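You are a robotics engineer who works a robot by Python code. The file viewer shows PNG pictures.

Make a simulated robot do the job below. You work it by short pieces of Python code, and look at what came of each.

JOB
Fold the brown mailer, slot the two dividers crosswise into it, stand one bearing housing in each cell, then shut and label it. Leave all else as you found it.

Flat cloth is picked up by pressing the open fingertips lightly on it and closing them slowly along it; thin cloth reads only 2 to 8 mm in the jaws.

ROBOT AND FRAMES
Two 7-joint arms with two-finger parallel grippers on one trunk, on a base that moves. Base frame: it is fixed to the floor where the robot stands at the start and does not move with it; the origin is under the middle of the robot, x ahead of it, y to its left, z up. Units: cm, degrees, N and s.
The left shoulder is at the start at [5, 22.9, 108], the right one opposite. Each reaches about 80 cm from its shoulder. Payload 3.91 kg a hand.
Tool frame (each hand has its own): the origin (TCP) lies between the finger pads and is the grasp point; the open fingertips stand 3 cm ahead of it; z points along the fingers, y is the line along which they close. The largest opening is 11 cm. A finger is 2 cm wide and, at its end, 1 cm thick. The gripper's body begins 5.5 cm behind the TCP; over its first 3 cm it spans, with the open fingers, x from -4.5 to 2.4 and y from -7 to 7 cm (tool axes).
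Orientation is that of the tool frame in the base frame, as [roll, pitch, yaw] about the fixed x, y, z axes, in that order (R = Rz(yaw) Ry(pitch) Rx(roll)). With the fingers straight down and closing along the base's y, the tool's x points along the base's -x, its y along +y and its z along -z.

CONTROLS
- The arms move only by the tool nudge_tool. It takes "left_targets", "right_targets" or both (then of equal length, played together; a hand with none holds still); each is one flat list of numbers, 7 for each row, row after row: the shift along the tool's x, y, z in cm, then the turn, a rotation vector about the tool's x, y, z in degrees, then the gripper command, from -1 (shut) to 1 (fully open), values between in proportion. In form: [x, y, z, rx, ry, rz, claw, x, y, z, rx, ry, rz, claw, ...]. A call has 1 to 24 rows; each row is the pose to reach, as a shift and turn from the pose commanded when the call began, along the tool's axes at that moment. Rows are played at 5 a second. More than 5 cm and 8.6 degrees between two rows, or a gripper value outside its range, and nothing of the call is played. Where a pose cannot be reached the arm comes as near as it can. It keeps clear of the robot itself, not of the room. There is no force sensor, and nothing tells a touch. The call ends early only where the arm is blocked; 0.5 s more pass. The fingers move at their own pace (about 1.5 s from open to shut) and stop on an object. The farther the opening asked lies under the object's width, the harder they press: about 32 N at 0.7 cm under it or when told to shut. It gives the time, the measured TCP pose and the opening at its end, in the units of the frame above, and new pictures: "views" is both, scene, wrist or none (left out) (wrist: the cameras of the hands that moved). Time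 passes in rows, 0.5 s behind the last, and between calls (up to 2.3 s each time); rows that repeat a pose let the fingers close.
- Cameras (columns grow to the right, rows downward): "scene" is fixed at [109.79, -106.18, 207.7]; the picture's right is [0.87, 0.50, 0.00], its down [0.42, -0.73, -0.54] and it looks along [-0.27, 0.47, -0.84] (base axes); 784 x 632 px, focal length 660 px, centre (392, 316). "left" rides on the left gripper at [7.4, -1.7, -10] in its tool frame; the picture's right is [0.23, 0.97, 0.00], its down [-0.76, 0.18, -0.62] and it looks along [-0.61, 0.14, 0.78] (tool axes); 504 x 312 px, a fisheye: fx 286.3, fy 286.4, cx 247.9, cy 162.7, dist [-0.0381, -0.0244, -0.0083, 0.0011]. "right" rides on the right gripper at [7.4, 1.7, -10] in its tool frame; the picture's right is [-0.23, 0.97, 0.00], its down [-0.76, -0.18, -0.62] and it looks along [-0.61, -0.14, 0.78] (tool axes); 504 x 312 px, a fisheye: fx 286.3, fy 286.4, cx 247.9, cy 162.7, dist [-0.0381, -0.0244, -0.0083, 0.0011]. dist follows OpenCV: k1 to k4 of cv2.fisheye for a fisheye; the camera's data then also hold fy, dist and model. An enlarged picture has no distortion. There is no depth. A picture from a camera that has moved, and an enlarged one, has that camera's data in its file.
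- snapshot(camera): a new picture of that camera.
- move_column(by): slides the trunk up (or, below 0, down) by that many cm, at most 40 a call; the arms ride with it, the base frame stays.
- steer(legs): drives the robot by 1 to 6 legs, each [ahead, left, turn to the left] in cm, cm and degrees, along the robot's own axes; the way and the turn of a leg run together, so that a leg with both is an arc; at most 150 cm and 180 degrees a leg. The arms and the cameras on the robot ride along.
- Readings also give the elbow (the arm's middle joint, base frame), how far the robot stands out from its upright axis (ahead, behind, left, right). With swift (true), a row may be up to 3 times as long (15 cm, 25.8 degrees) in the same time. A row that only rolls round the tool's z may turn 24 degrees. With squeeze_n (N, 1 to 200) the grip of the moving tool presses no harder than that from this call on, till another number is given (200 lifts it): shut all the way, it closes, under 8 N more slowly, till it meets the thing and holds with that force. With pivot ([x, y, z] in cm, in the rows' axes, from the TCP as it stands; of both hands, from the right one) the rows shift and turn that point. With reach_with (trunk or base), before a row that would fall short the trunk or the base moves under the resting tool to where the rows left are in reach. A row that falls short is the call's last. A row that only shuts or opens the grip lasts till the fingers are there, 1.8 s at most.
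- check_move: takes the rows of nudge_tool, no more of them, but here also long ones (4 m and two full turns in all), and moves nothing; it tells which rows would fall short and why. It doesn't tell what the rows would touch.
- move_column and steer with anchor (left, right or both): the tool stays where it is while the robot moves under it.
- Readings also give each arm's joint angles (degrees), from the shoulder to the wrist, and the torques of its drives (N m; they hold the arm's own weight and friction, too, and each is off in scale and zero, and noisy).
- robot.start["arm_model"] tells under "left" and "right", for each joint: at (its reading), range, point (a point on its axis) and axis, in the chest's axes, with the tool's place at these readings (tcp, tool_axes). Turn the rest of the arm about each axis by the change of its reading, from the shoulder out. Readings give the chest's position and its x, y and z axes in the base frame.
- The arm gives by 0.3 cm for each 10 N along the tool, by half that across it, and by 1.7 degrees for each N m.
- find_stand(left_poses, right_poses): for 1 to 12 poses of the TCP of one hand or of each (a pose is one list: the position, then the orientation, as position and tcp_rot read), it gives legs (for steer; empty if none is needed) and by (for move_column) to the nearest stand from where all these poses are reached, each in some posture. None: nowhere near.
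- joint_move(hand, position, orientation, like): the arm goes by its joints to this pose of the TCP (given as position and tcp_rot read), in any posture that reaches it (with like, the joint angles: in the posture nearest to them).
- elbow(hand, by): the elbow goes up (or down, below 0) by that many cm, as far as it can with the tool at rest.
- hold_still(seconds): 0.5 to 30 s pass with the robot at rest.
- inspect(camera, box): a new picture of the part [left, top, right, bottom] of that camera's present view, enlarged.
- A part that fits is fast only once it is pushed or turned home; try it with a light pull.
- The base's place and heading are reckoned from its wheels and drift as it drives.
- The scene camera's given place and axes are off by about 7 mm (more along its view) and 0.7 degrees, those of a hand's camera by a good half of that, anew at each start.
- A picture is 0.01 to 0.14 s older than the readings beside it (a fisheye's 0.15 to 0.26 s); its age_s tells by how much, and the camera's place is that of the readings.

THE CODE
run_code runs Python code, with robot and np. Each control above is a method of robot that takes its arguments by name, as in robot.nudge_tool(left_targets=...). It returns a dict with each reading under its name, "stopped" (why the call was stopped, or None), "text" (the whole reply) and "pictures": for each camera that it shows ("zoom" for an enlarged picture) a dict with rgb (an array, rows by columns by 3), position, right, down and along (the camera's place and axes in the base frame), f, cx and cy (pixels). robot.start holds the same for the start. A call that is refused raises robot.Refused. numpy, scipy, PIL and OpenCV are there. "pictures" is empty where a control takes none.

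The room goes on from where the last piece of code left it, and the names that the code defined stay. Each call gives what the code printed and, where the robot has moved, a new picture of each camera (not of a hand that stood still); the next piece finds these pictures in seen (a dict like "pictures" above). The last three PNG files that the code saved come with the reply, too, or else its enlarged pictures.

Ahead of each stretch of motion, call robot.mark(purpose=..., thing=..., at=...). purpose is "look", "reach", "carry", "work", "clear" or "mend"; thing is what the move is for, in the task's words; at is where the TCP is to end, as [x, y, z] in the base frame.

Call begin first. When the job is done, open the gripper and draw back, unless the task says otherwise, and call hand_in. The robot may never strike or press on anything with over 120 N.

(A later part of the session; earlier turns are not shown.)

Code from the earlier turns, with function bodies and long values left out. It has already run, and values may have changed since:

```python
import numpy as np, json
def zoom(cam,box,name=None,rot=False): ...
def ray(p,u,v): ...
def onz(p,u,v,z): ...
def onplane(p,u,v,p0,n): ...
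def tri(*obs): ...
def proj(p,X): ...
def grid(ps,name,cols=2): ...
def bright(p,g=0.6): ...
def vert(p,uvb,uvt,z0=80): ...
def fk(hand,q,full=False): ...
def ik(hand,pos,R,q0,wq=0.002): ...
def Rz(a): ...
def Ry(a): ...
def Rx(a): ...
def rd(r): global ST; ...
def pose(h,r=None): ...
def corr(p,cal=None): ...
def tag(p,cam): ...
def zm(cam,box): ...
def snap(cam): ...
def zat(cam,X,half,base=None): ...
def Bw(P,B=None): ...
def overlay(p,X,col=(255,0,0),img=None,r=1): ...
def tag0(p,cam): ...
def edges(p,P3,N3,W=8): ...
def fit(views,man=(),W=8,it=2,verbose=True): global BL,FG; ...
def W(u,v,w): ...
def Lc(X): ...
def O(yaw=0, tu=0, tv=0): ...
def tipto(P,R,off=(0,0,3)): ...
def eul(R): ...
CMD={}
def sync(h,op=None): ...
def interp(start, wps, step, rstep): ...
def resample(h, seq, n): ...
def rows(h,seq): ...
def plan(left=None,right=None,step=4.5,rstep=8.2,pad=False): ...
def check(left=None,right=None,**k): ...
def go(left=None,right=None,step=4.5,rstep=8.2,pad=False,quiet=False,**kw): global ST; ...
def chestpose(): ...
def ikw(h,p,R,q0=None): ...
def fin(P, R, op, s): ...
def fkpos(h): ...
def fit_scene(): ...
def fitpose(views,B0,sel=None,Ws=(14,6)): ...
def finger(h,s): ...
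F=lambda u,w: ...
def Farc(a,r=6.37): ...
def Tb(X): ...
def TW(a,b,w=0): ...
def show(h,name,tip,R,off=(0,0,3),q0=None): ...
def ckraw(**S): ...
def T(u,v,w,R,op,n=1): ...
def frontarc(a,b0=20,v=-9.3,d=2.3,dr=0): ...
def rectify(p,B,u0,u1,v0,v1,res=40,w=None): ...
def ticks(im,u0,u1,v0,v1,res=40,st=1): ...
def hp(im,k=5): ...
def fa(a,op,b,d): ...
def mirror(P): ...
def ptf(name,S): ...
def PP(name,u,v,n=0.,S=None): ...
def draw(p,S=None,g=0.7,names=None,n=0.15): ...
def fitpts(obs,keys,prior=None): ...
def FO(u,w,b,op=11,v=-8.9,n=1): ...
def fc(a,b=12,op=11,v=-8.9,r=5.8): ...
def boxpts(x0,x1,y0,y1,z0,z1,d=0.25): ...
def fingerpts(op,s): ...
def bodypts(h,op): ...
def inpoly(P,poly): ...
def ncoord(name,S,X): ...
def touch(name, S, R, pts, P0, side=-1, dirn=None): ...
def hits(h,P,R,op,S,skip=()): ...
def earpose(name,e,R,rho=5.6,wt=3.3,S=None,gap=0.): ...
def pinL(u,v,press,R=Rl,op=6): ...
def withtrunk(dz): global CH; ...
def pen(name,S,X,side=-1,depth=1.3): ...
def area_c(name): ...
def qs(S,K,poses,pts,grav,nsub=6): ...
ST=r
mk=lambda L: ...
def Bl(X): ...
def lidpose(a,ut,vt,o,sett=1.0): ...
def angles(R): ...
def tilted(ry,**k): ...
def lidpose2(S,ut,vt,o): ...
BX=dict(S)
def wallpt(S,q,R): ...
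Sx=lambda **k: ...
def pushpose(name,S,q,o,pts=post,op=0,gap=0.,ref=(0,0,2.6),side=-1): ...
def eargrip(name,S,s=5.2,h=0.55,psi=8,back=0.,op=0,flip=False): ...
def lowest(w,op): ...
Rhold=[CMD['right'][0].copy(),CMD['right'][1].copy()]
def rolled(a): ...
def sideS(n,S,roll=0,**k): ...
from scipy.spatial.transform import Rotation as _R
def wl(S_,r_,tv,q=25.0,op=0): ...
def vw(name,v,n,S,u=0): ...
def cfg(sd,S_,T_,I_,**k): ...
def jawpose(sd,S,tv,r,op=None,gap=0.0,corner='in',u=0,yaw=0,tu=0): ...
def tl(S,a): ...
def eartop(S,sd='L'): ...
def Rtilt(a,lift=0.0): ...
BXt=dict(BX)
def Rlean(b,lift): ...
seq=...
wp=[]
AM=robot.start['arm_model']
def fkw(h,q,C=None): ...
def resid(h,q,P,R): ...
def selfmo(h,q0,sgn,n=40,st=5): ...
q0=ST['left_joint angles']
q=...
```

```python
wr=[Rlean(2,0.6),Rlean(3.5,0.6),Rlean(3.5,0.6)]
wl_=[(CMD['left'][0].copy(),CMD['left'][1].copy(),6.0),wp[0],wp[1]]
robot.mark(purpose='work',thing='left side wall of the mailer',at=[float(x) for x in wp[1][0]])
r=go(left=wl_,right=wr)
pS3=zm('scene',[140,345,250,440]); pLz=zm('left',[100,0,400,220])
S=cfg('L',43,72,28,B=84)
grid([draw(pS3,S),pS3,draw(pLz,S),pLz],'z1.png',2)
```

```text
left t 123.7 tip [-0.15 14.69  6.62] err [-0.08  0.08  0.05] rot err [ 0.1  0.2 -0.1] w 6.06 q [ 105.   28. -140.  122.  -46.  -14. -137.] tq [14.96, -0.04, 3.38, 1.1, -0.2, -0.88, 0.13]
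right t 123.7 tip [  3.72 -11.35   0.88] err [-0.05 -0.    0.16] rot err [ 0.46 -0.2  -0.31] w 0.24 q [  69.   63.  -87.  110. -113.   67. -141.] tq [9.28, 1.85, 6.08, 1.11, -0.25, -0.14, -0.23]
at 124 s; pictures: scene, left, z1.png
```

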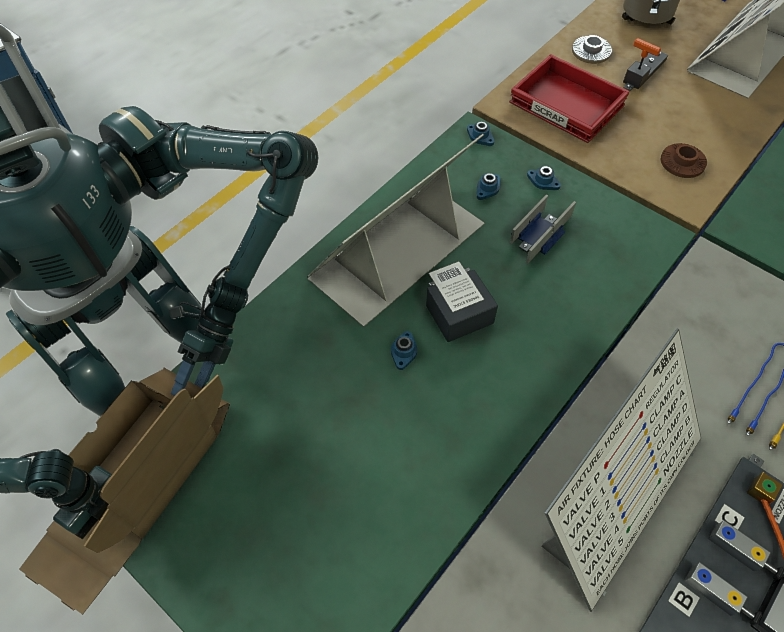

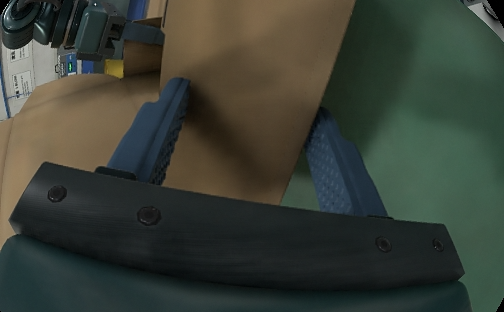

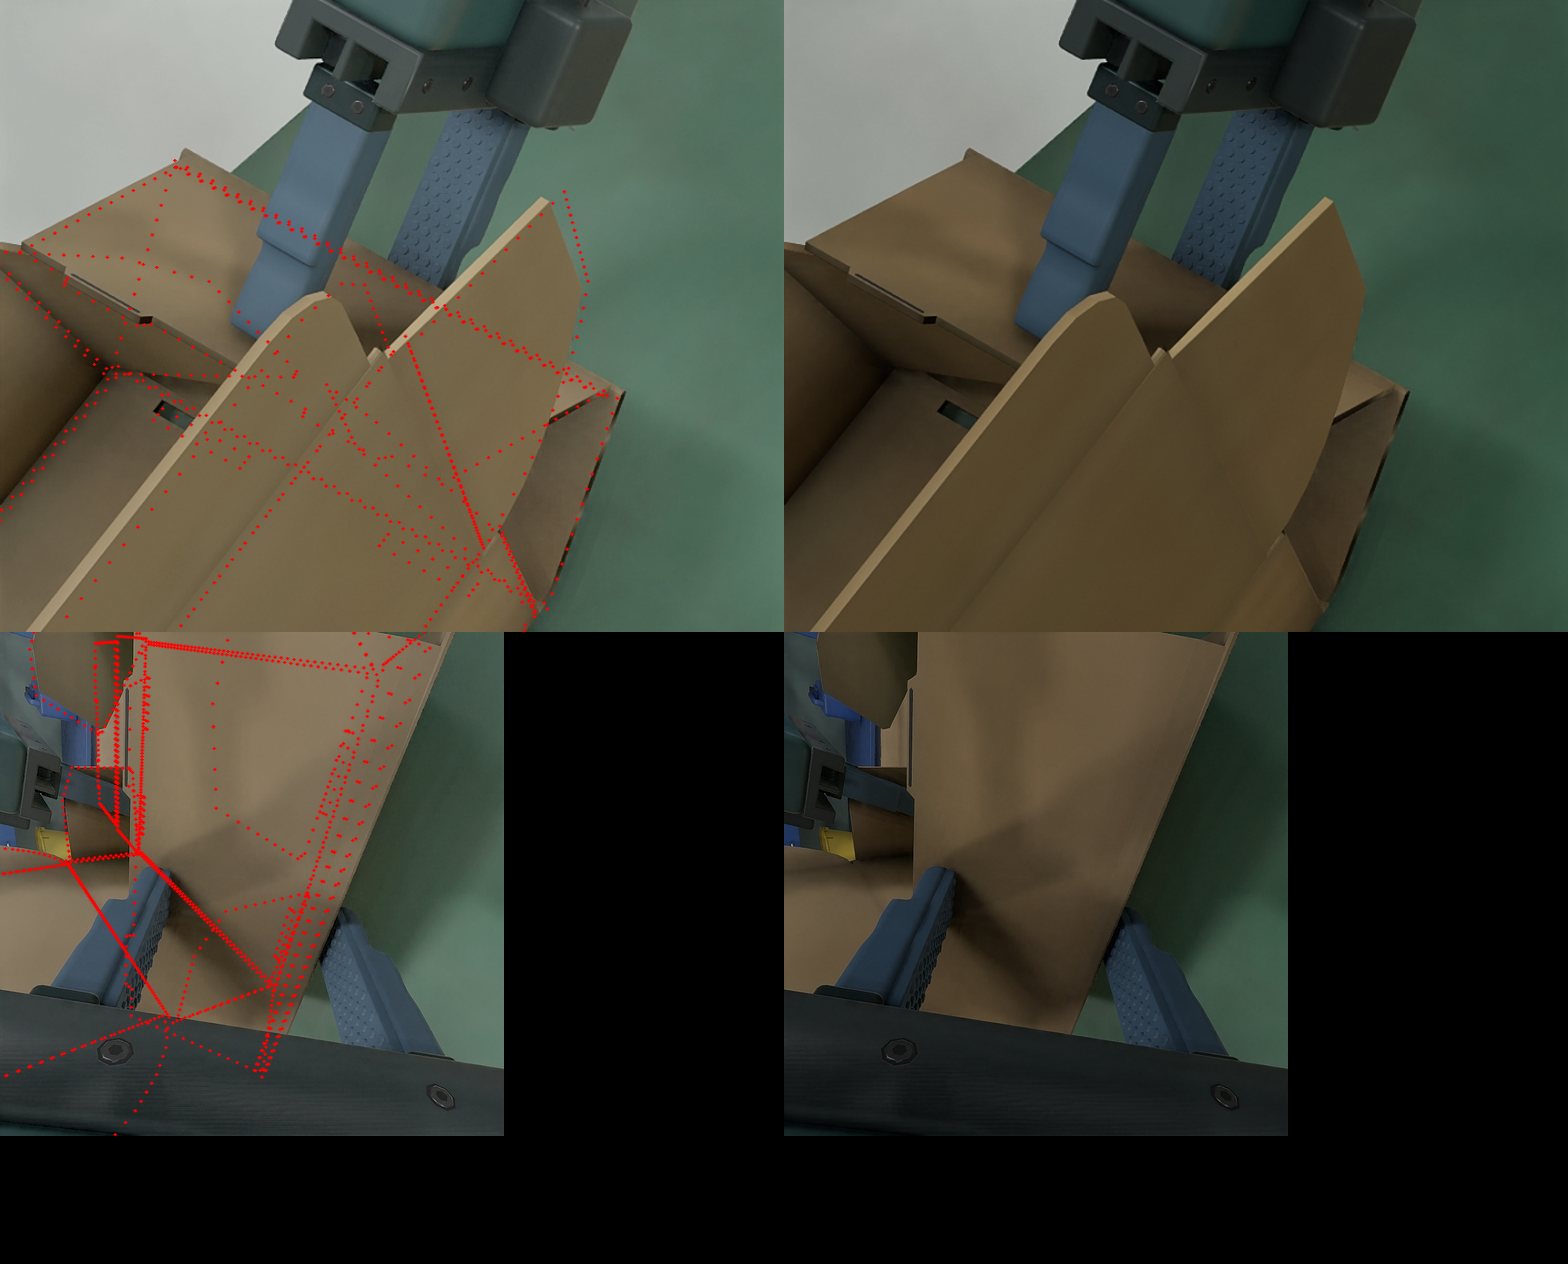

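```python
pS4=zm('scene',[115,350,215,435])
obs=[(pS3,'IL',(-7.8,26.95,0),(23,247)),(pS3,'SL',(-8.5,19.25,0),(185,151)),(pS3,'SL',(8.5,19.25,0),(625,391)),(pS3,'WL',(29.2,17.12,0),(545,201)),(pS3,'WL',(22.9,17.12,-0.15),(581,290)),
(pS3,'SL',(8.5,11.9,0),(543,607)),(pS3,'WL',(16,10.8,-0.15),(499,531)),(pS3,'IL',(-3.05,27.3,0),(145,320)),(pS3,'base',(-6.15,11.42,0.15),(161,400)),(pS3,'base',(-6.15,10.98,0.15),(153,412)),
(pLz,'eBR',(15.4,-11.58,0),(69,229)),(pLz,'IL',(-5.8,27.3,-0.15),(125,48)),(pLz,'IL',(-3.05,27.3,-0.15),(122,158)),(pLz,'IL',(-8.1,19.88,-0.15),(418,11))]
BX.update(SL=38,TL=75,IL=30,rx=1,z=0.4,B=85)
fitpts(obs,['x','y','yaw','rx','ry','z','B','SL','TL','IL'])
grid([draw(pS4),pS4],'z1.png',2)
```

```text
{'x': np.float64(44.1), 'y': np.float64(-92.81), 'yaw': np.float64(1.06), 'rx': np.float64(1.4), 'ry': np.float64(-0.47), 'z': np.float64(0.25), 'B': np.float64(83.97), 'SL': np.float64(38.75), 'TL': np.float64(96.11), 'IL': np.float64(6.8)} res cm [ 0.03 -0.09 -0.   -0.03  0.01 -0.13  0.16 -0.14  0.1  -0.16  0.18 -0.2  -0.46  0.5  -0.14 -0.08  0.04  0.07  0.01  0.05  0.04 -0.05  0.03  0.2   0.08 -0.08
 -0.11 -0.05]
at 124 s; pictures: z1.png
```

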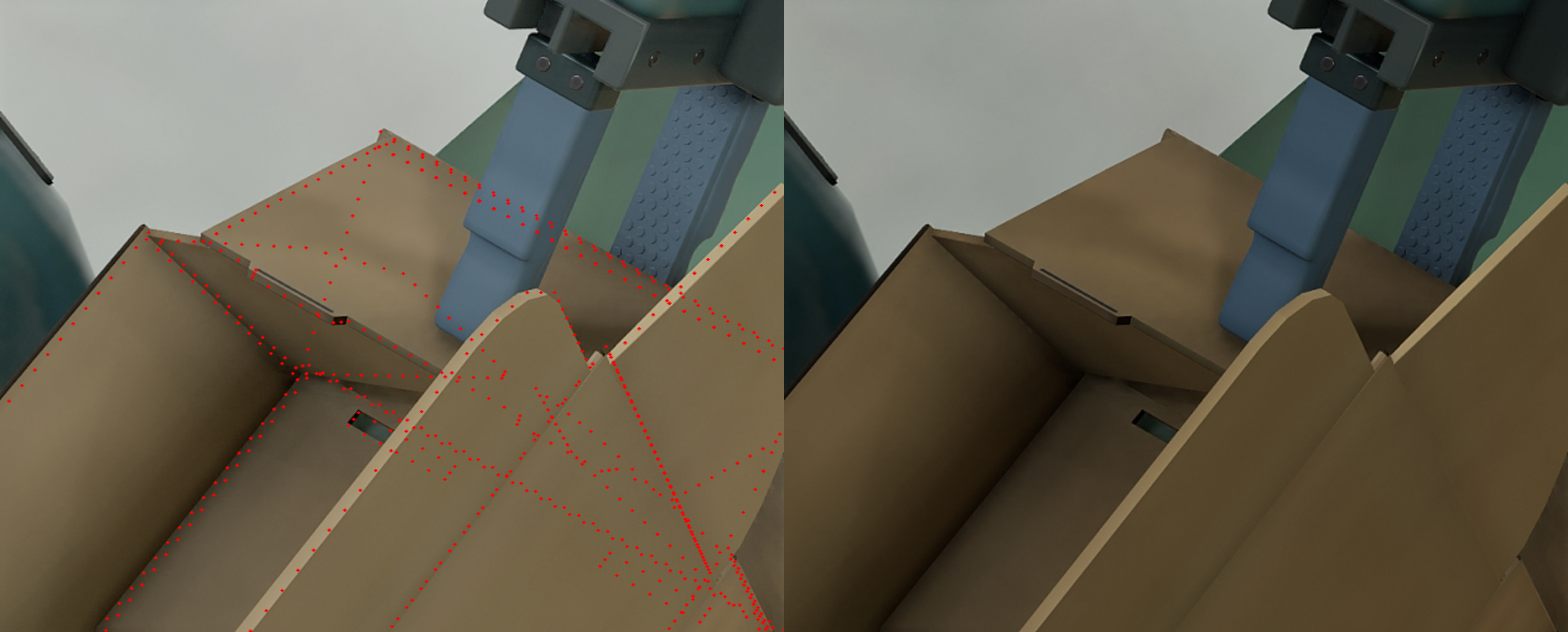

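```python
BX.update(rx=0.5,ry=0,z=0.18,B=88,F=67,eFL=78,eBL=82,y=-92.85)
seq=[(46,88,15,-52,5.2,6.0),(50,90,18,-47,5.15,5.6),(54,90,19,-43,5.15,5.6),(58,90,18,-39,5.15,5.6)]
wp=[]
for S_,T_,I_,tv,r_,op in seq:
    S=cfg('L',S_,T_,I_); Pp,Rp,op,inf=jawpose('L',S,tv,r_,op)
    lo=Lc(Pp+Rp@np.array([0,op/2,3]))
    print(S_,T_+I_,tv,round(op,2),inf,'low',np.round(lo[1:],2),'corner',np.round(vw('SL',19.25,-0.15,S)[1:],2),eartop(S))
    wp.append((Pp+np.array([0.1,0,0]),Rp,op))
wr=[Rlean(3,0.6),Rlean(2,0.55),Rlean(0.8,0.45),Rlean(0,0.2)]
print(ckraw(left=wp,right=wr))
r=go(left=wp,right=wr)
pS4=zm('scene',[115,350,215,435]); pLz=zm('left',[60,0,400,220])
grid([draw(pS4,S),pS4,draw(pLz,S),pLz],'z1.png',2)
```

```text
46 103 -52 6.0 {'need': 5.93, 'depth': 1.86} low [15.8   4.26] corner [17.06  5.66] [(4.6, -0.3), (4.1, -0.5), (4.2, 1.0), (3.4, 1.8)]
50 108 -47 5.6 {'need': 5.75, 'depth': 2.18} low [15.17  4.44] corner [16.69  6.01] [(4.0, -0.9), (3.5, -1.0), (3.8, 0.5), (3.1, 1.4)]
54 109 -43 5.6 {'need': 5.74, 'depth': 2.26} low [14.85  4.57] corner [16.29  6.33] [(3.4, -1.1), (2.9, -1.2), (3.4, 0.3), (2.7, 1.2)]
58 108 -39 5.6 {'need': 5.75, 'depth': 2.18} low [14.58  4.85] corner [15.87  6.62] [(2.9, -1.2), (2.3, -1.2), (2.9, 0.2), (2.3, 1.2)]
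every row is in reach
None
left t 124.9 tip [-0.05 12.34  6.8 ] err [-0.08 -0.05  0.17] rot err [-0.3  0.1 -0.3] w 5.69 q [ 121.    6. -145.  118.  -28.   -8. -130.] tq [13.86, 2.53, 0.82, -1.05, 0.02, -0.47, 0.2]
right t 124.9 tip [  3.8  -11.34   0.58] err [0.05 0.04 0.56] rot err [-0.19 -0.1  -0.27] w 0.2 q [  68.   64.  -87.  112. -117.   64. -139.] tq [5.12, 2.08, 3.43, 1.71, 0.51, -0.18, -0.13]
at 125 s; pictures: scene, right, left, z1.png
```

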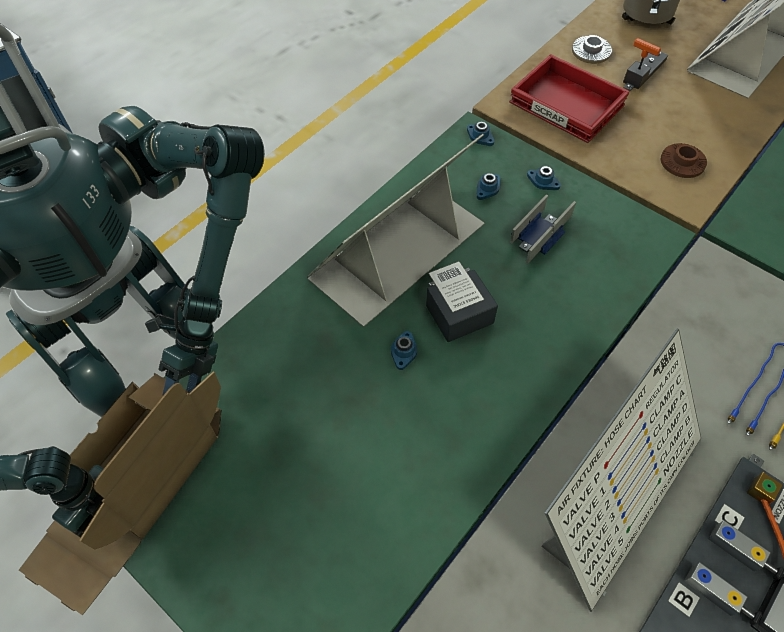

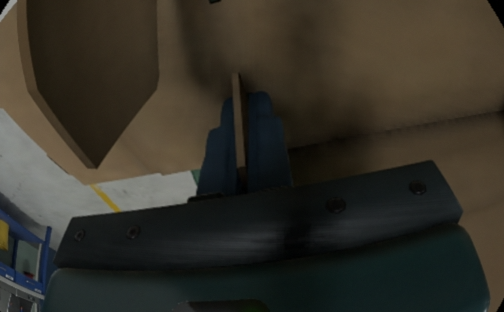

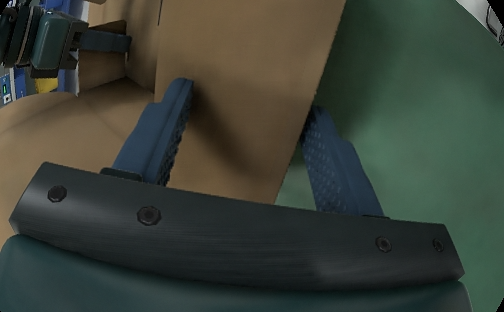

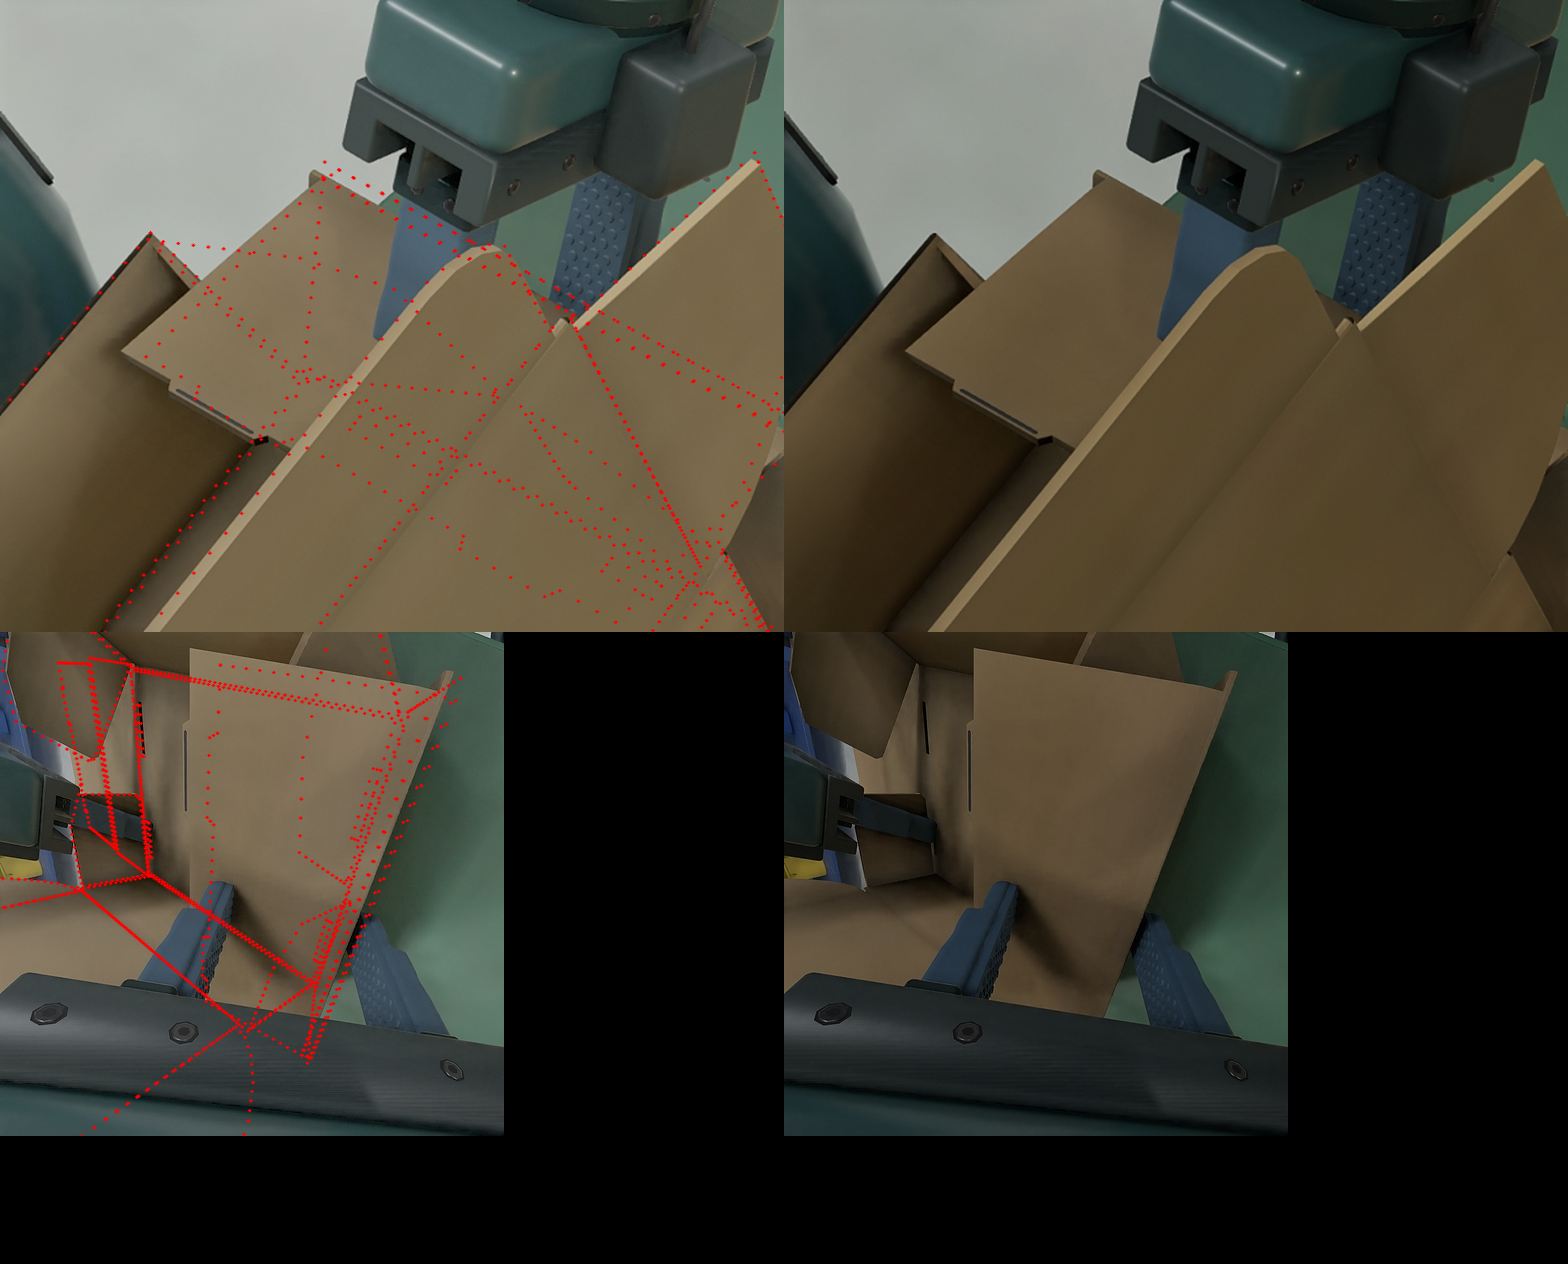

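```python
obs=[(pS4,'IL',(-7.8,26.95,0),(123,351)),(pS4,'SL',(-8.5,19.25,0),(314,173)),(pS4,'IL',(-8.1,19.88,-0.15),(319,185)),(pS4,'IL',(-3.05,27.3,0),(258,443)),(pS4,'IL',(-5.8,27.3,0),(169,392)),(pS4,'F',(-15.57,11.58,0),(150,235)),
(pS4,'WL',(29.2,17.12,0),(756,163)),
(pLz,'IL',(-7.8,26.95,-0.15),(190,16)),(pLz,'IL',(-8.1,19.88,-0.15),(437,58)),(pLz,'SL',(-8.5,19.25,0),(450,40)),(pLz,'IL',(-5.8,27.3,-0.15),(183,92)),(pLz,'eBR',(15.4,-11.58,0),(82,257)),(pLz,'base',(-8.33,-11.75,0.15),(133,33))]
BX.update(SL=62,TL=85,IL=15)
fitpts(obs,['x','y','yaw','rx','F','B','SL','TL','IL'])
for e in (90,100,110,120,130):
    S=Sx(eFL=e); a=proj(pS4,np.array([PP('eFL',-15.4,11.58,0,S),PP('eFL',-15.2,14.5,0,S),PP('eFL',-15.05,17.05,0,S)])); b=proj(pLz,np.array([PP('eFL',-15.4,11.58,0,S),PP('eFL',-15.2,14.5,0,S),PP('eFL',-15.05,17.05,0,S)]))
    print(e,np.round(a).tolist(),np.round(b).tolist(),eartop(S))
```

```text
{'x': np.float64(43.99), 'y': np.float64(-92.88), 'yaw': np.float64(1.01), 'rx': np.float64(0.92), 'F': np.float64(70.28), 'B': np.float64(87.17), 'SL': np.float64(60.9), 'TL': np.float64(131.86), 'IL': np.float64(-34.23)} res cm [ 0.14 -0.11 -0.03 -0.27 -0.23  0.03  0.02 -0.23  0.23 -0.1   0.01 -0.03  0.11 -0.    0.18  0.05 -0.58 -0.12 -0.   -0.13  0.08  0.19  0.   -0.24 -0.12  0.05]
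90 [[92.0, 292.0], [162.0, 325.0], [224.0, 354.0]] [[340.0, -41.0], [301.0, 79.0], [273.0, 164.0]] [(3.7, -0.7), (3.6, -0.4), (2.6, 0.1), (1.9, 1.0)]
100 [[92.0, 292.0], [148.0, 339.0], [198.0, 381.0]] [[340.0, -41.0], [290.0, 76.0], [255.0, 154.0]] [(4.6, -0.3), (4.9, 0.1), (2.6, 0.1), (1.9, 1.0)]
110 [[92.0, 292.0], [133.0, 353.0], [170.0, 407.0]] [[340.0, -41.0], [281.0, 69.0], [241.0, 141.0]] [(5.4, 0.1), (6.1, 0.7), (2.6, 0.1), (1.9, 1.0)]
120 [[92.0, 292.0], [117.0, 364.0], [139.0, 429.0]] [[340.0, -41.0], [273.0, 60.0], [230.0, 125.0]] [(6.2, 0.5), (7.2, 1.4), (2.6, 0.1), (1.9, 1.0)]
130 [[92.0, 292.0], [100.0, 374.0], [106.0, 447.0]] [[340.0, -41.0], [268.0, 48.0], [221.0, 105.0]] [(6.9, 1.0), (8.2, 2.0), (2.6, 0.1), (1.9, 1.0)]
at 125 s; pictures: none, as the robot has not moved
```

```python
BX.update(TL=85,IL=13)
fitpts(obs,['x','y','yaw','rx','F','B','SL','TL'])
for e in (90,100,110,120,130):
    S=Sx(eFL=e); X=np.array([PP('eFL',-15.4,11.58,0,S),PP('eFL',-15.33,12.6,0,S),PP('eFL',-15.27,13.6,0,S),PP('eFL',-15.05,17.05,0,S)])
    print(e,np.round(proj(corr(pS4),X)).tolist(),np.round(proj(corr(pLz),X)).tolist(),eartop(S))
pS5=zm('scene',[125,375,160,403]); pL5=zm('left',[200,-20,400,100]) if False else zm('left',[180,0,380,110])
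grid([draw(pS5,Sx(eFL=110)),pS5,draw(pL5,Sx(eFL=110)),pL5],'z1.png',2)
```

```text
{'x': np.float64(44.01), 'y': np.float64(-92.92), 'yaw': np.float64(1.0), 'rx': np.float64(0.74), 'F': np.float64(69.86), 'B': np.float64(87.29), 'SL': np.float64(60.47), 'TL': np.float64(88.35)} res cm [ 0.14 -0.1   0.04 -0.25 -0.27 -0.23  0.02 -0.21  0.22 -0.08  0.   -0.01  0.12 -0.01  0.12  0.08 -0.62 -0.23  0.06 -0.04  0.03  0.22 -0.06 -0.24 -0.2   0.06]
90 [[154.0, 238.0], [178.0, 249.0], [202.0, 260.0], [286.0, 297.0]] [[349.0, -99.0], [332.0, -46.0], [318.0, 0.0], [275.0, 133.0]] [(3.7, -0.5), (3.6, -0.2), (2.6, 0.4), (1.9, 1.4)]
100 [[154.0, 238.0], [173.0, 254.0], [193.0, 270.0], [261.0, 325.0]] [[349.0, -99.0], [328.0, -47.0], [309.0, -2.0], [256.0, 124.0]] [(4.6, -0.2), (4.9, 0.2), (2.6, 0.4), (1.9, 1.4)]
110 [[154.0, 238.0], [168.0, 259.0], [182.0, 279.0], [233.0, 350.0]] [[349.0, -99.0], [323.0, -49.0], [301.0, -6.0], [240.0, 111.0]] [(5.4, 0.2), (6.1, 0.8), (2.6, 0.4), (1.9, 1.4)]
120 [[154.0, 238.0], [163.0, 263.0], [171.0, 287.0], [202.0, 372.0]] [[349.0, -99.0], [320.0, -52.0], [295.0, -13.0], [228.0, 94.0]] [(6.2, 0.6), (7.3, 1.4), (2.6, 0.4), (1.9, 1.4)]
130 [[154.0, 238.0], [157.0, 266.0], [160.0, 294.0], [170.0, 391.0]] [[349.0, -99.0], [317.0, -57.0], [290.0, -21.0], [219.0, 73.0]] [(6.9, 1.0), (8.3, 2.0), (2.6, 0.4), (1.9, 1.4)]
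at 125 s; pictures: z1.png
```

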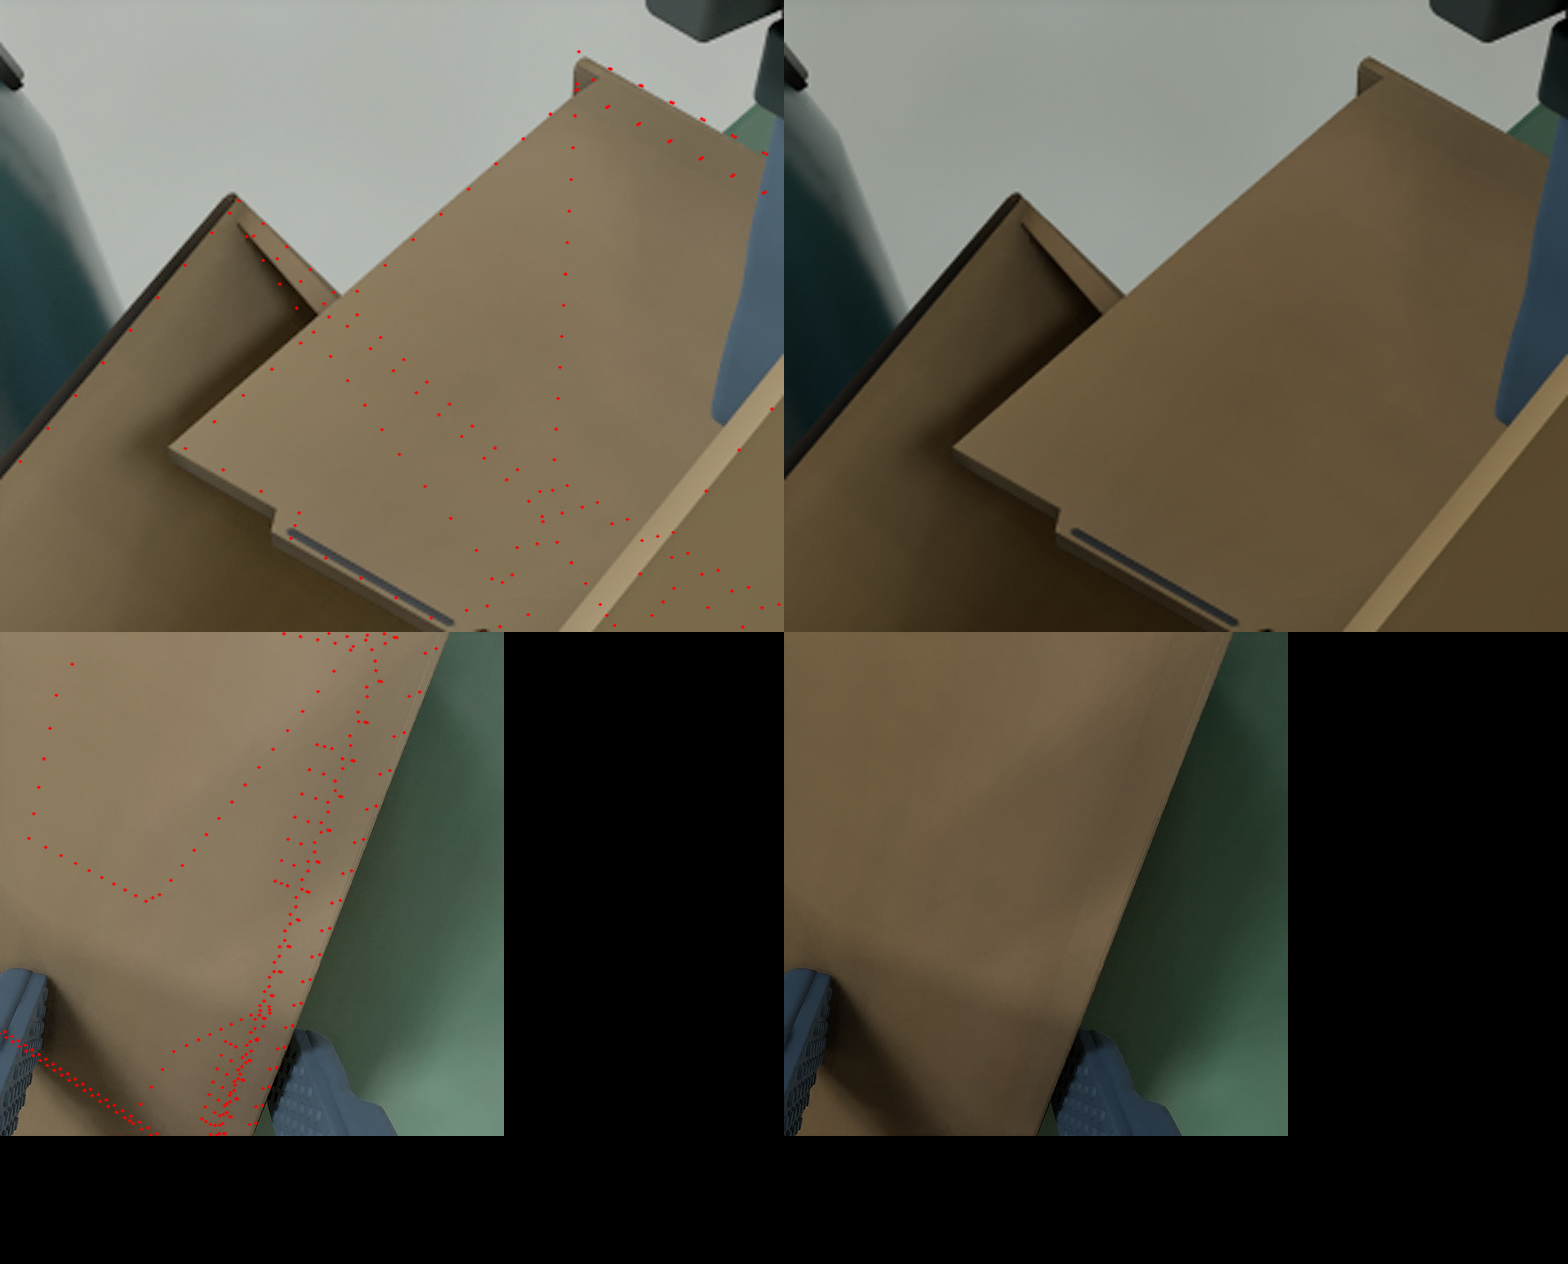

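```python
EP=np.array([[7.07,0],[6.98,1.4],[6.93,2.1],[6.89,2.8],[6.85,3.5],[6.8,4.2],[6.76,4.85],[6.72,5.47],[6.12,6.7],[5.52,7.97]])  # (height along wall, along ear)
EB=np.array([[0.39,7.62],[0.72,7.97]])
def earpts(lam,e,E):
    l=np.radians(lam)[:,None]; ee=np.radians(e)[:,None]; h=E[None,:,0]; s=E[None,:,1]
    u=-8.33-h*np.sin(l)+s*np.sin(ee)*np.cos(l); w=h*np.cos(l)+s*np.sin(ee)*np.sin(l); v=11.58+s*np.cos(ee)+0*u
    X=np.stack([u,v,w],-1)
    dl=np.stack([-w,0*u,(u+8.33)],-1); de=np.stack([s*np.cos(ee)*np.cos(l),-s*np.sin(ee)+0*u,s*np.cos(ee)*np.sin(l)],-1)
    return X,dl,de
def simear(path,mu,lam0=20,e0=107,F0=67,er=75,nst=400,kF=0.32,ke=0.094):
    mu=np.array(mu,float); B=len(mu); lam=np.full(B,lam0,float); e=np.full(B,e0,float); er=np.full(B,er,float)
    kc=60.; anc=np.full((B,len(EP),2),np.nan); out=[]
    for a,b in zip(path[:-1],path[1:]):
        Nm=np.zeros(B)
        for t in np.linspace(0,1,nst):
            S_,D=np.array(a)*(1-t)+np.array(b)*t; roll=D-S_; T_=min(0.87*roll,92)
            s=np.radians(S_); hT=np.array([11.9+7.35*np.cos(s),7.35*np.sin(s)]); hI=hT+0.63*np.array([np.cos(s+np.radians(T_)),np.sin(s+np.radians(T_))])
            d=np.array([np.cos(np.radians(D)),np.sin(np.radians(D))]); n=np.array([-d[1],d[0]])
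            for it in range(6):
                X,dl,de=earpts(lam,e,EP); rel=X[...,1:]-hI; r=rel@d; g=rel@n-0.15-0.05
                ins=(X[...,0]>-8.1)&(r>-0.3)&(r<7.4)&(g>-1.0)
                N=np.where(ins&(g<0),-g*kc,0)
                pos=np.stack([X[...,0],r],-1); anc=np.where((N>0)[...,None]&~np.isnan(anc),anc,pos)
                f=-kc*(pos-anc); fn=np.linalg.norm(f,axis=-1)+1e-9; sc=np.minimum(1,mu[:,None]*N/fn); f=f*sc[...,None]; anc=pos+f/kc
                Fv=np.stack([f[...,0],N*n[0]+f[...,1]*d[0],N*n[1]+f[...,1]*d[1]],-1)
                Ml=(Fv*dl).sum((1,2))+kF*((90-lam)-F0); Me=(Fv*de).sum((1,2))-ke*(e-er)
                Xa,dla,dea=earpts(lam,e,np.r_[EB,EP[[7,9]]]); no=np.array([-np.sin(s),np.cos(s)]); go_=(Xa[...,1:]-np.array([11.9,0]))@no-0.3
                No=np.where(go_<0,-go_*kc,0); Ml+=(No*(dla[...,1:]@no)).sum(1); Me+=(No*(dea[...,1:]@no)).sum(1)
                gb=Xa[:,0,2]-0.15; Ml+=np.where(gb<0,-gb*kc,0)*dla[:,0,2]
                lam+=np.degrees(Ml/(kc*80*2.5)); e+=np.degrees(Me/(kc*60*2.5)); er=np.maximum(er,0.5*e)
            Nm=np.maximum(Nm,N.sum(1))
        out.append((b,lam.copy(),e.copy(),Nm))
    return out
def rep(o):
    for b,l,e,N in o: print(b,'lam',np.round(l).astype(int),'e',np.round(e).astype(int),'N',np.round(N,1))
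mus=[0.25,0.35,0.45,0.55,0.7]
import time; t0=time.time()
print('past'); rep(simear([(39,138),(39,142),(48,149),(54,156),(60.5,162)],mus,23,75,nst=250)); print(time.time()-t0)
print('P1'); rep(simear([(60.5,161),(60.5,162),(68,170),(78,177),(89,182),(89,195),(89,215),(89,240)],mus,nst=250))
```

```text
past
(39, 142) lam [21 21 21 21 21] e [78 78 78 78 78] N [0.2 0.2 0.3 0.4 0.7]
(48, 149) lam [21 21 22 22 22] e [84 84 85 85 85] N [0.6 0.5 0.5 0.4 0.7]
(54, 156) lam [20 20 21 22 22] e [94 95 95 94 95] N [1.4 1.9 2.9 6.2 6.2]
(60.5, 162) lam [19 19 20 21 21] e [104 105 105 104 104] N [1.3 1.8 2.9 6.2 6.2]
3.886101722717285
P1
(60.5, 162) lam [20 20 20 20 20] e [105 105 105 105 105] N [1.5 2.1 3.4 4.2 4.2]
(68, 170) lam [16 16 17 17 17] e [117 118 118 117 117] N [ 2.9  4.   6.   9.8 11.1]
(78, 177) lam [11 11 12 12 12] e [125 128 130 131 131] N [ 2.8  3.9  5.9  9.7 11. ]
(89, 182) lam [6 7 8 8 8] e [117 132 136 138 139] N [2.4 2.7 2.7 2.5 2.3]
(89, 195) lam [ 3 -4 -5 -6 -6] e [ 99 132 144 146 146] N [ 2.6 41.1 84.3 82.3 87. ]
(89, 215) lam [ 6  5  2  0 -7] e [ 90  91  95  98 111] N [ 1.1 55.9 77.9 73.6 70.9]
(89, 240) lam [7 7 7 7 7] e [90 90 90 90 90] N [ 1.2  1.   0.9  0.8 36.5]
at 125 s; pictures: none, as the robot has not moved
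```

```python
st=[(60.5,161),(60.5,162)]; fin_=[(89,195),(89,215),(89,240)]
mus=[0.3,0.4,0.5,0.6]
for nm,p in {
 'P2 down first':[(60.5,171),(70,177),(80,180),(89,181)],
 'P3 lift':[(65,145),(78,140),(89,140),(89,155),(89,165),(89,175),(89,185)],
 'P5 back then down':[(52,158),(48,160),(48,164),(60,171),(75,178),(89,181)],
 'P6 down, lift a bit':[(60.5,171),(70,176),(80,176),(89,174),(89,182)],
 'P7 in, out, in':[(70,175),(78,179),(66,175),(58,170),(70,176),(80,178),(89,179)],
 }.items():
    print(nm); rep(simear(st+p+fin_,mus,nst=200)[1:])
```

```text
P2 down first
(60.5, 171) lam [ 9 10 11 17] e [115 117 118 110] N [  4.8   7.6  16.3 128.8]
(70, 177) lam [ 6  7  7 11] e [121 125 128 129] N [  4.2   6.9  15.6 130.3]
(80, 180) lam [6 7 7 8] e [115 122 126 135] N [ 4.1  3.5  2.9 45.1]
(89, 181) lam [6 7 7 8] e [107 117 123 133] N [1.5 1.7 1.7 1.9]
(89, 195) lam [ 3 -1  0 -4] e [ 98 112 125 139] N [ 2.6  6.3 86.4 82. ]
(89, 215) lam [ 6  5  0 -2] e [ 90  91  98 101] N [ 1.1  2.1 89.2 73.3]
(89, 240) lam [7 7 7 7] e [90 90 90 90] N [1.1 0.9 0.8 2.4]
P3 lift
(65, 145) lam [22 23 23 23] e [90 90 90 90] N [1.8 2.6 4.2 4.1]
(78, 140) lam [22 22 23 23] e [86 86 86 86] N [0.5 0.5 0.4 0.3]
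(89, 140) lam [21 22 22 22] e [98 98 99 99] N [0.8 0.7 0.6 0.6]
(89, 155) lam [19 19 20 20] e [103 104 104 104] N [1.8 2.2 3.  4.5]
(89, 165) lam [15 16 17 18] e [107 108 108 107] N [ 2.5  3.5  6.1 23.4]
(89, 175) lam [10 11 13 18] e [110 112 112 108] N [ 3.1  5.6 24.4 92.8]
(89, 185) lam [ 5  5 11 13] e [108 114 114 110] N [  3.1   5.9 106.8 114.3]
(89, 195) lam [3 0 3 4] e [ 97 108 114 110] N [  2.2   4.8 108.2 115. ]
(89, 215) lam [6 6 1 2] e [90 90 97 95] N [ 1.1  1.8 87.  80.5]
(89, 240) lam [7 7 7 7] e [90 90 90 90] N [1.1 0.9 0.8 0.7]
P5 back then down
(52, 158) lam [18 18 19 19] e [99 99 99 97] N [ 1.8  2.6  4.2 12.5]
(48, 160) lam [14 14 14 16] e [101 101 101  98] N [ 2.   2.6  3.8 32.8]
(48, 164) lam [ 9 10 10 11] e [106 107 107 106] N [ 2.9  3.9  6.3 33. ]
(60, 171) lam [8 8 8 9] e [112 113 114 116] N [ 2.8  3.7  5.9 18.3]
(75, 178) lam [6 6 7 7] e [112 116 118 121] N [2.8 2.2 1.9 1.6]
(89, 181) lam [6 7 7 7] e [106 112 117 120] N [1.6 1.6 1.6 1.5]
(89, 195) lam [3 1 2 1] e [ 97 107 117 121] N [ 2.6  5.2 85.6 81.6]
(89, 215) lam [ 6  6  0 -2] e [ 90  90  98 101] N [ 1.1  1.8 87.9 81.5]
(89, 240) lam [7 7 7 7] e [90 90 90 90] N [1.1 0.9 0.8 2.9]
P6 down, lift a bit
(60.5, 171) lam [ 9 10 11 17] e [115 117 118 110] N [  4.8   7.6  16.3 128.8]
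(70, 176) lam [ 7  8  8 11] e [118 122 125 128] N [  4.2   6.9  15.6 129.7]
(80, 176) lam [ 9 10 11 12] e [110 115 119 125] N [ 2.1  1.9  1.8 22.6]
(89, 174) lam [ 9 11 12 14] e [106 111 115 122] N [1.2 1.2 1.2 1.2]
(89, 182) lam [ 6  7 10 12] e [105 113 116 123] N [ 2.7  5.4 50.4 62.5]
(89, 195) lam [3 0 2 0] e [ 96 107 118 128] N [ 2.4  5.4 85.8 81.5]
(89, 215) lam [ 6  6  0 -2] e [ 90  90  98 101] N [ 1.   1.8 88.2 81.3]
(89, 240) lam [7 7 7 7] e [90 90 90 90] N [1.1 0.9 0.8 3. ]
P7 in, out, in
(70, 175) lam [11 11 13 15] e [125 126 126 123] N [ 5.8  9.1 20.2 52.9]
(78, 179) lam [ 8  8  9 10] e [127 130 133 136] N [ 5.2  8.5 19.6 52.8]
(66, 175) lam [ 6  7  8 14] e [116 120 123 119] N [ 8.   7.9 18.3 93.2]
(58, 170) lam [ 6  6  9 13] e [104 106 113 109] N [ 7.9  7.6 18.4 95.8]
(70, 176) lam [5 6 7 8] e [107 110 118 126] N [ 6.2  5.8  6.3 86.7]
(80, 178) lam [7 7 8 9] e [103 107 116 124] N [1.8 1.7 1.7 1.7]
(89, 179) lam [7 7 8 9] e [100 106 115 123] N [1.2 1.2 1.3 1.4]
(89, 195) lam [4 2 3 0] e [ 94 102 116 126] N [ 2.4  4.6 85.4 81.6]
(89, 215) lam [ 6  6  0 -2] e [ 90  90  97 101] N [ 1.   1.5 87.5 81.4]
(89, 240) lam [7 7 7 7] e [90 90 90 90] N [1.1 0.9 0.8 3.2]
at 125 s; pictures: none, as the robot has not moved
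```

```python
BX.update(rx=0.3,z=0.14,eFL=107)
seq=[(62,90,15,-36,5.0),(66,90,15,-32,5.0),(72,89,14,-28,5.0),(78,87,13,-24,5.0),(84,84,12,-21,5.0),(88,82,12,-19,5.0)]
wp=[]
for S_,T_,I_,tv,r_ in seq:
    S=cfg('L',S_,T_,I_); Pp,Rp,op,inf=jawpose('L',S,tv,r_,5.6)
    lo=Lc(Pp+Rp@np.array([0,op/2,3]))
    print(S_,S_+T_+I_,tv,round(op,2),inf,'low',np.round(lo[1:],2),'corner',np.round(vw('SL',19.25,-0.15,S)[1:],2),eartop(S))
    wp.append((Pp+np.array([0.1,0,0]),Rp,op))
print(Lc(CMD['left'][0]),Lc(wp[0][0]))
c=ckraw(left=wp)
r=go(left=wp)
pS4=zm('scene',[115,350,215,435]); pLz=zm('left',[60,0,400,220])
grid([draw(pS4,S),pS4,draw(pLz,S),pLz],'z1.png',2)
```

```text
62 167 -36 5.6 {'need': 5.68, 'depth': 1.95} low [14.37  5.11] corner [15.38  6.79] [(5.0, -0.4), (5.6, 0.1), (2.4, 0.2), (1.8, 1.2)]
66 171 -32 5.6 {'need': 5.68, 'depth': 1.95} low [14.04  5.27] corner [14.92  7.02] [(4.5, -0.6), (5.1, -0.2), (1.9, 0.2), (1.4, 1.2)]
72 175 -28 5.6 {'need': 5.78, 'depth': 1.97} low [13.44  5.49] corner [14.21  7.31] [(3.7, -0.7), (4.4, -0.4), (1.2, 0.2), (0.8, 1.2)]
78 178 -24 5.6 {'need': 5.82, 'depth': 1.89} low [12.83  5.73] corner [13.47  7.52] [(2.9, -0.8), (3.6, -0.5), (0.5, 0.3), (0.1, 1.3)]
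84 180 -21 5.6 {'need': 5.94, 'depth': 1.82} low [12.17  5.91] corner [12.71  7.65] [(2.1, -0.8), (2.8, -0.5), (-0.3, 0.3), (-0.6, 1.4)]
88 182 -19 5.6 {'need': 6.0, 'depth': 1.82} low [11.72  5.93] corner [12.2   7.69] [(1.5, -0.9), (2.3, -0.6), (-0.8, 0.4), (-1.1, 1.5)]
[ 0.04 14.29  8.95] [-0.03 13.87  9.18]
every row is in reach
left t 126.5 tip [-0.08  9.22  7.02] err [-0.11  0.14  0.18] rot err [0.1 0.  0.2] w 5.68 q [ 131.  -15. -144.  104.  -18.   15. -119.] tq [14.85, 5.93, 1.11, -2.39, 0.11, -1.2, 0.09]
at 127 s; pictures: scene, left, z1.png
```

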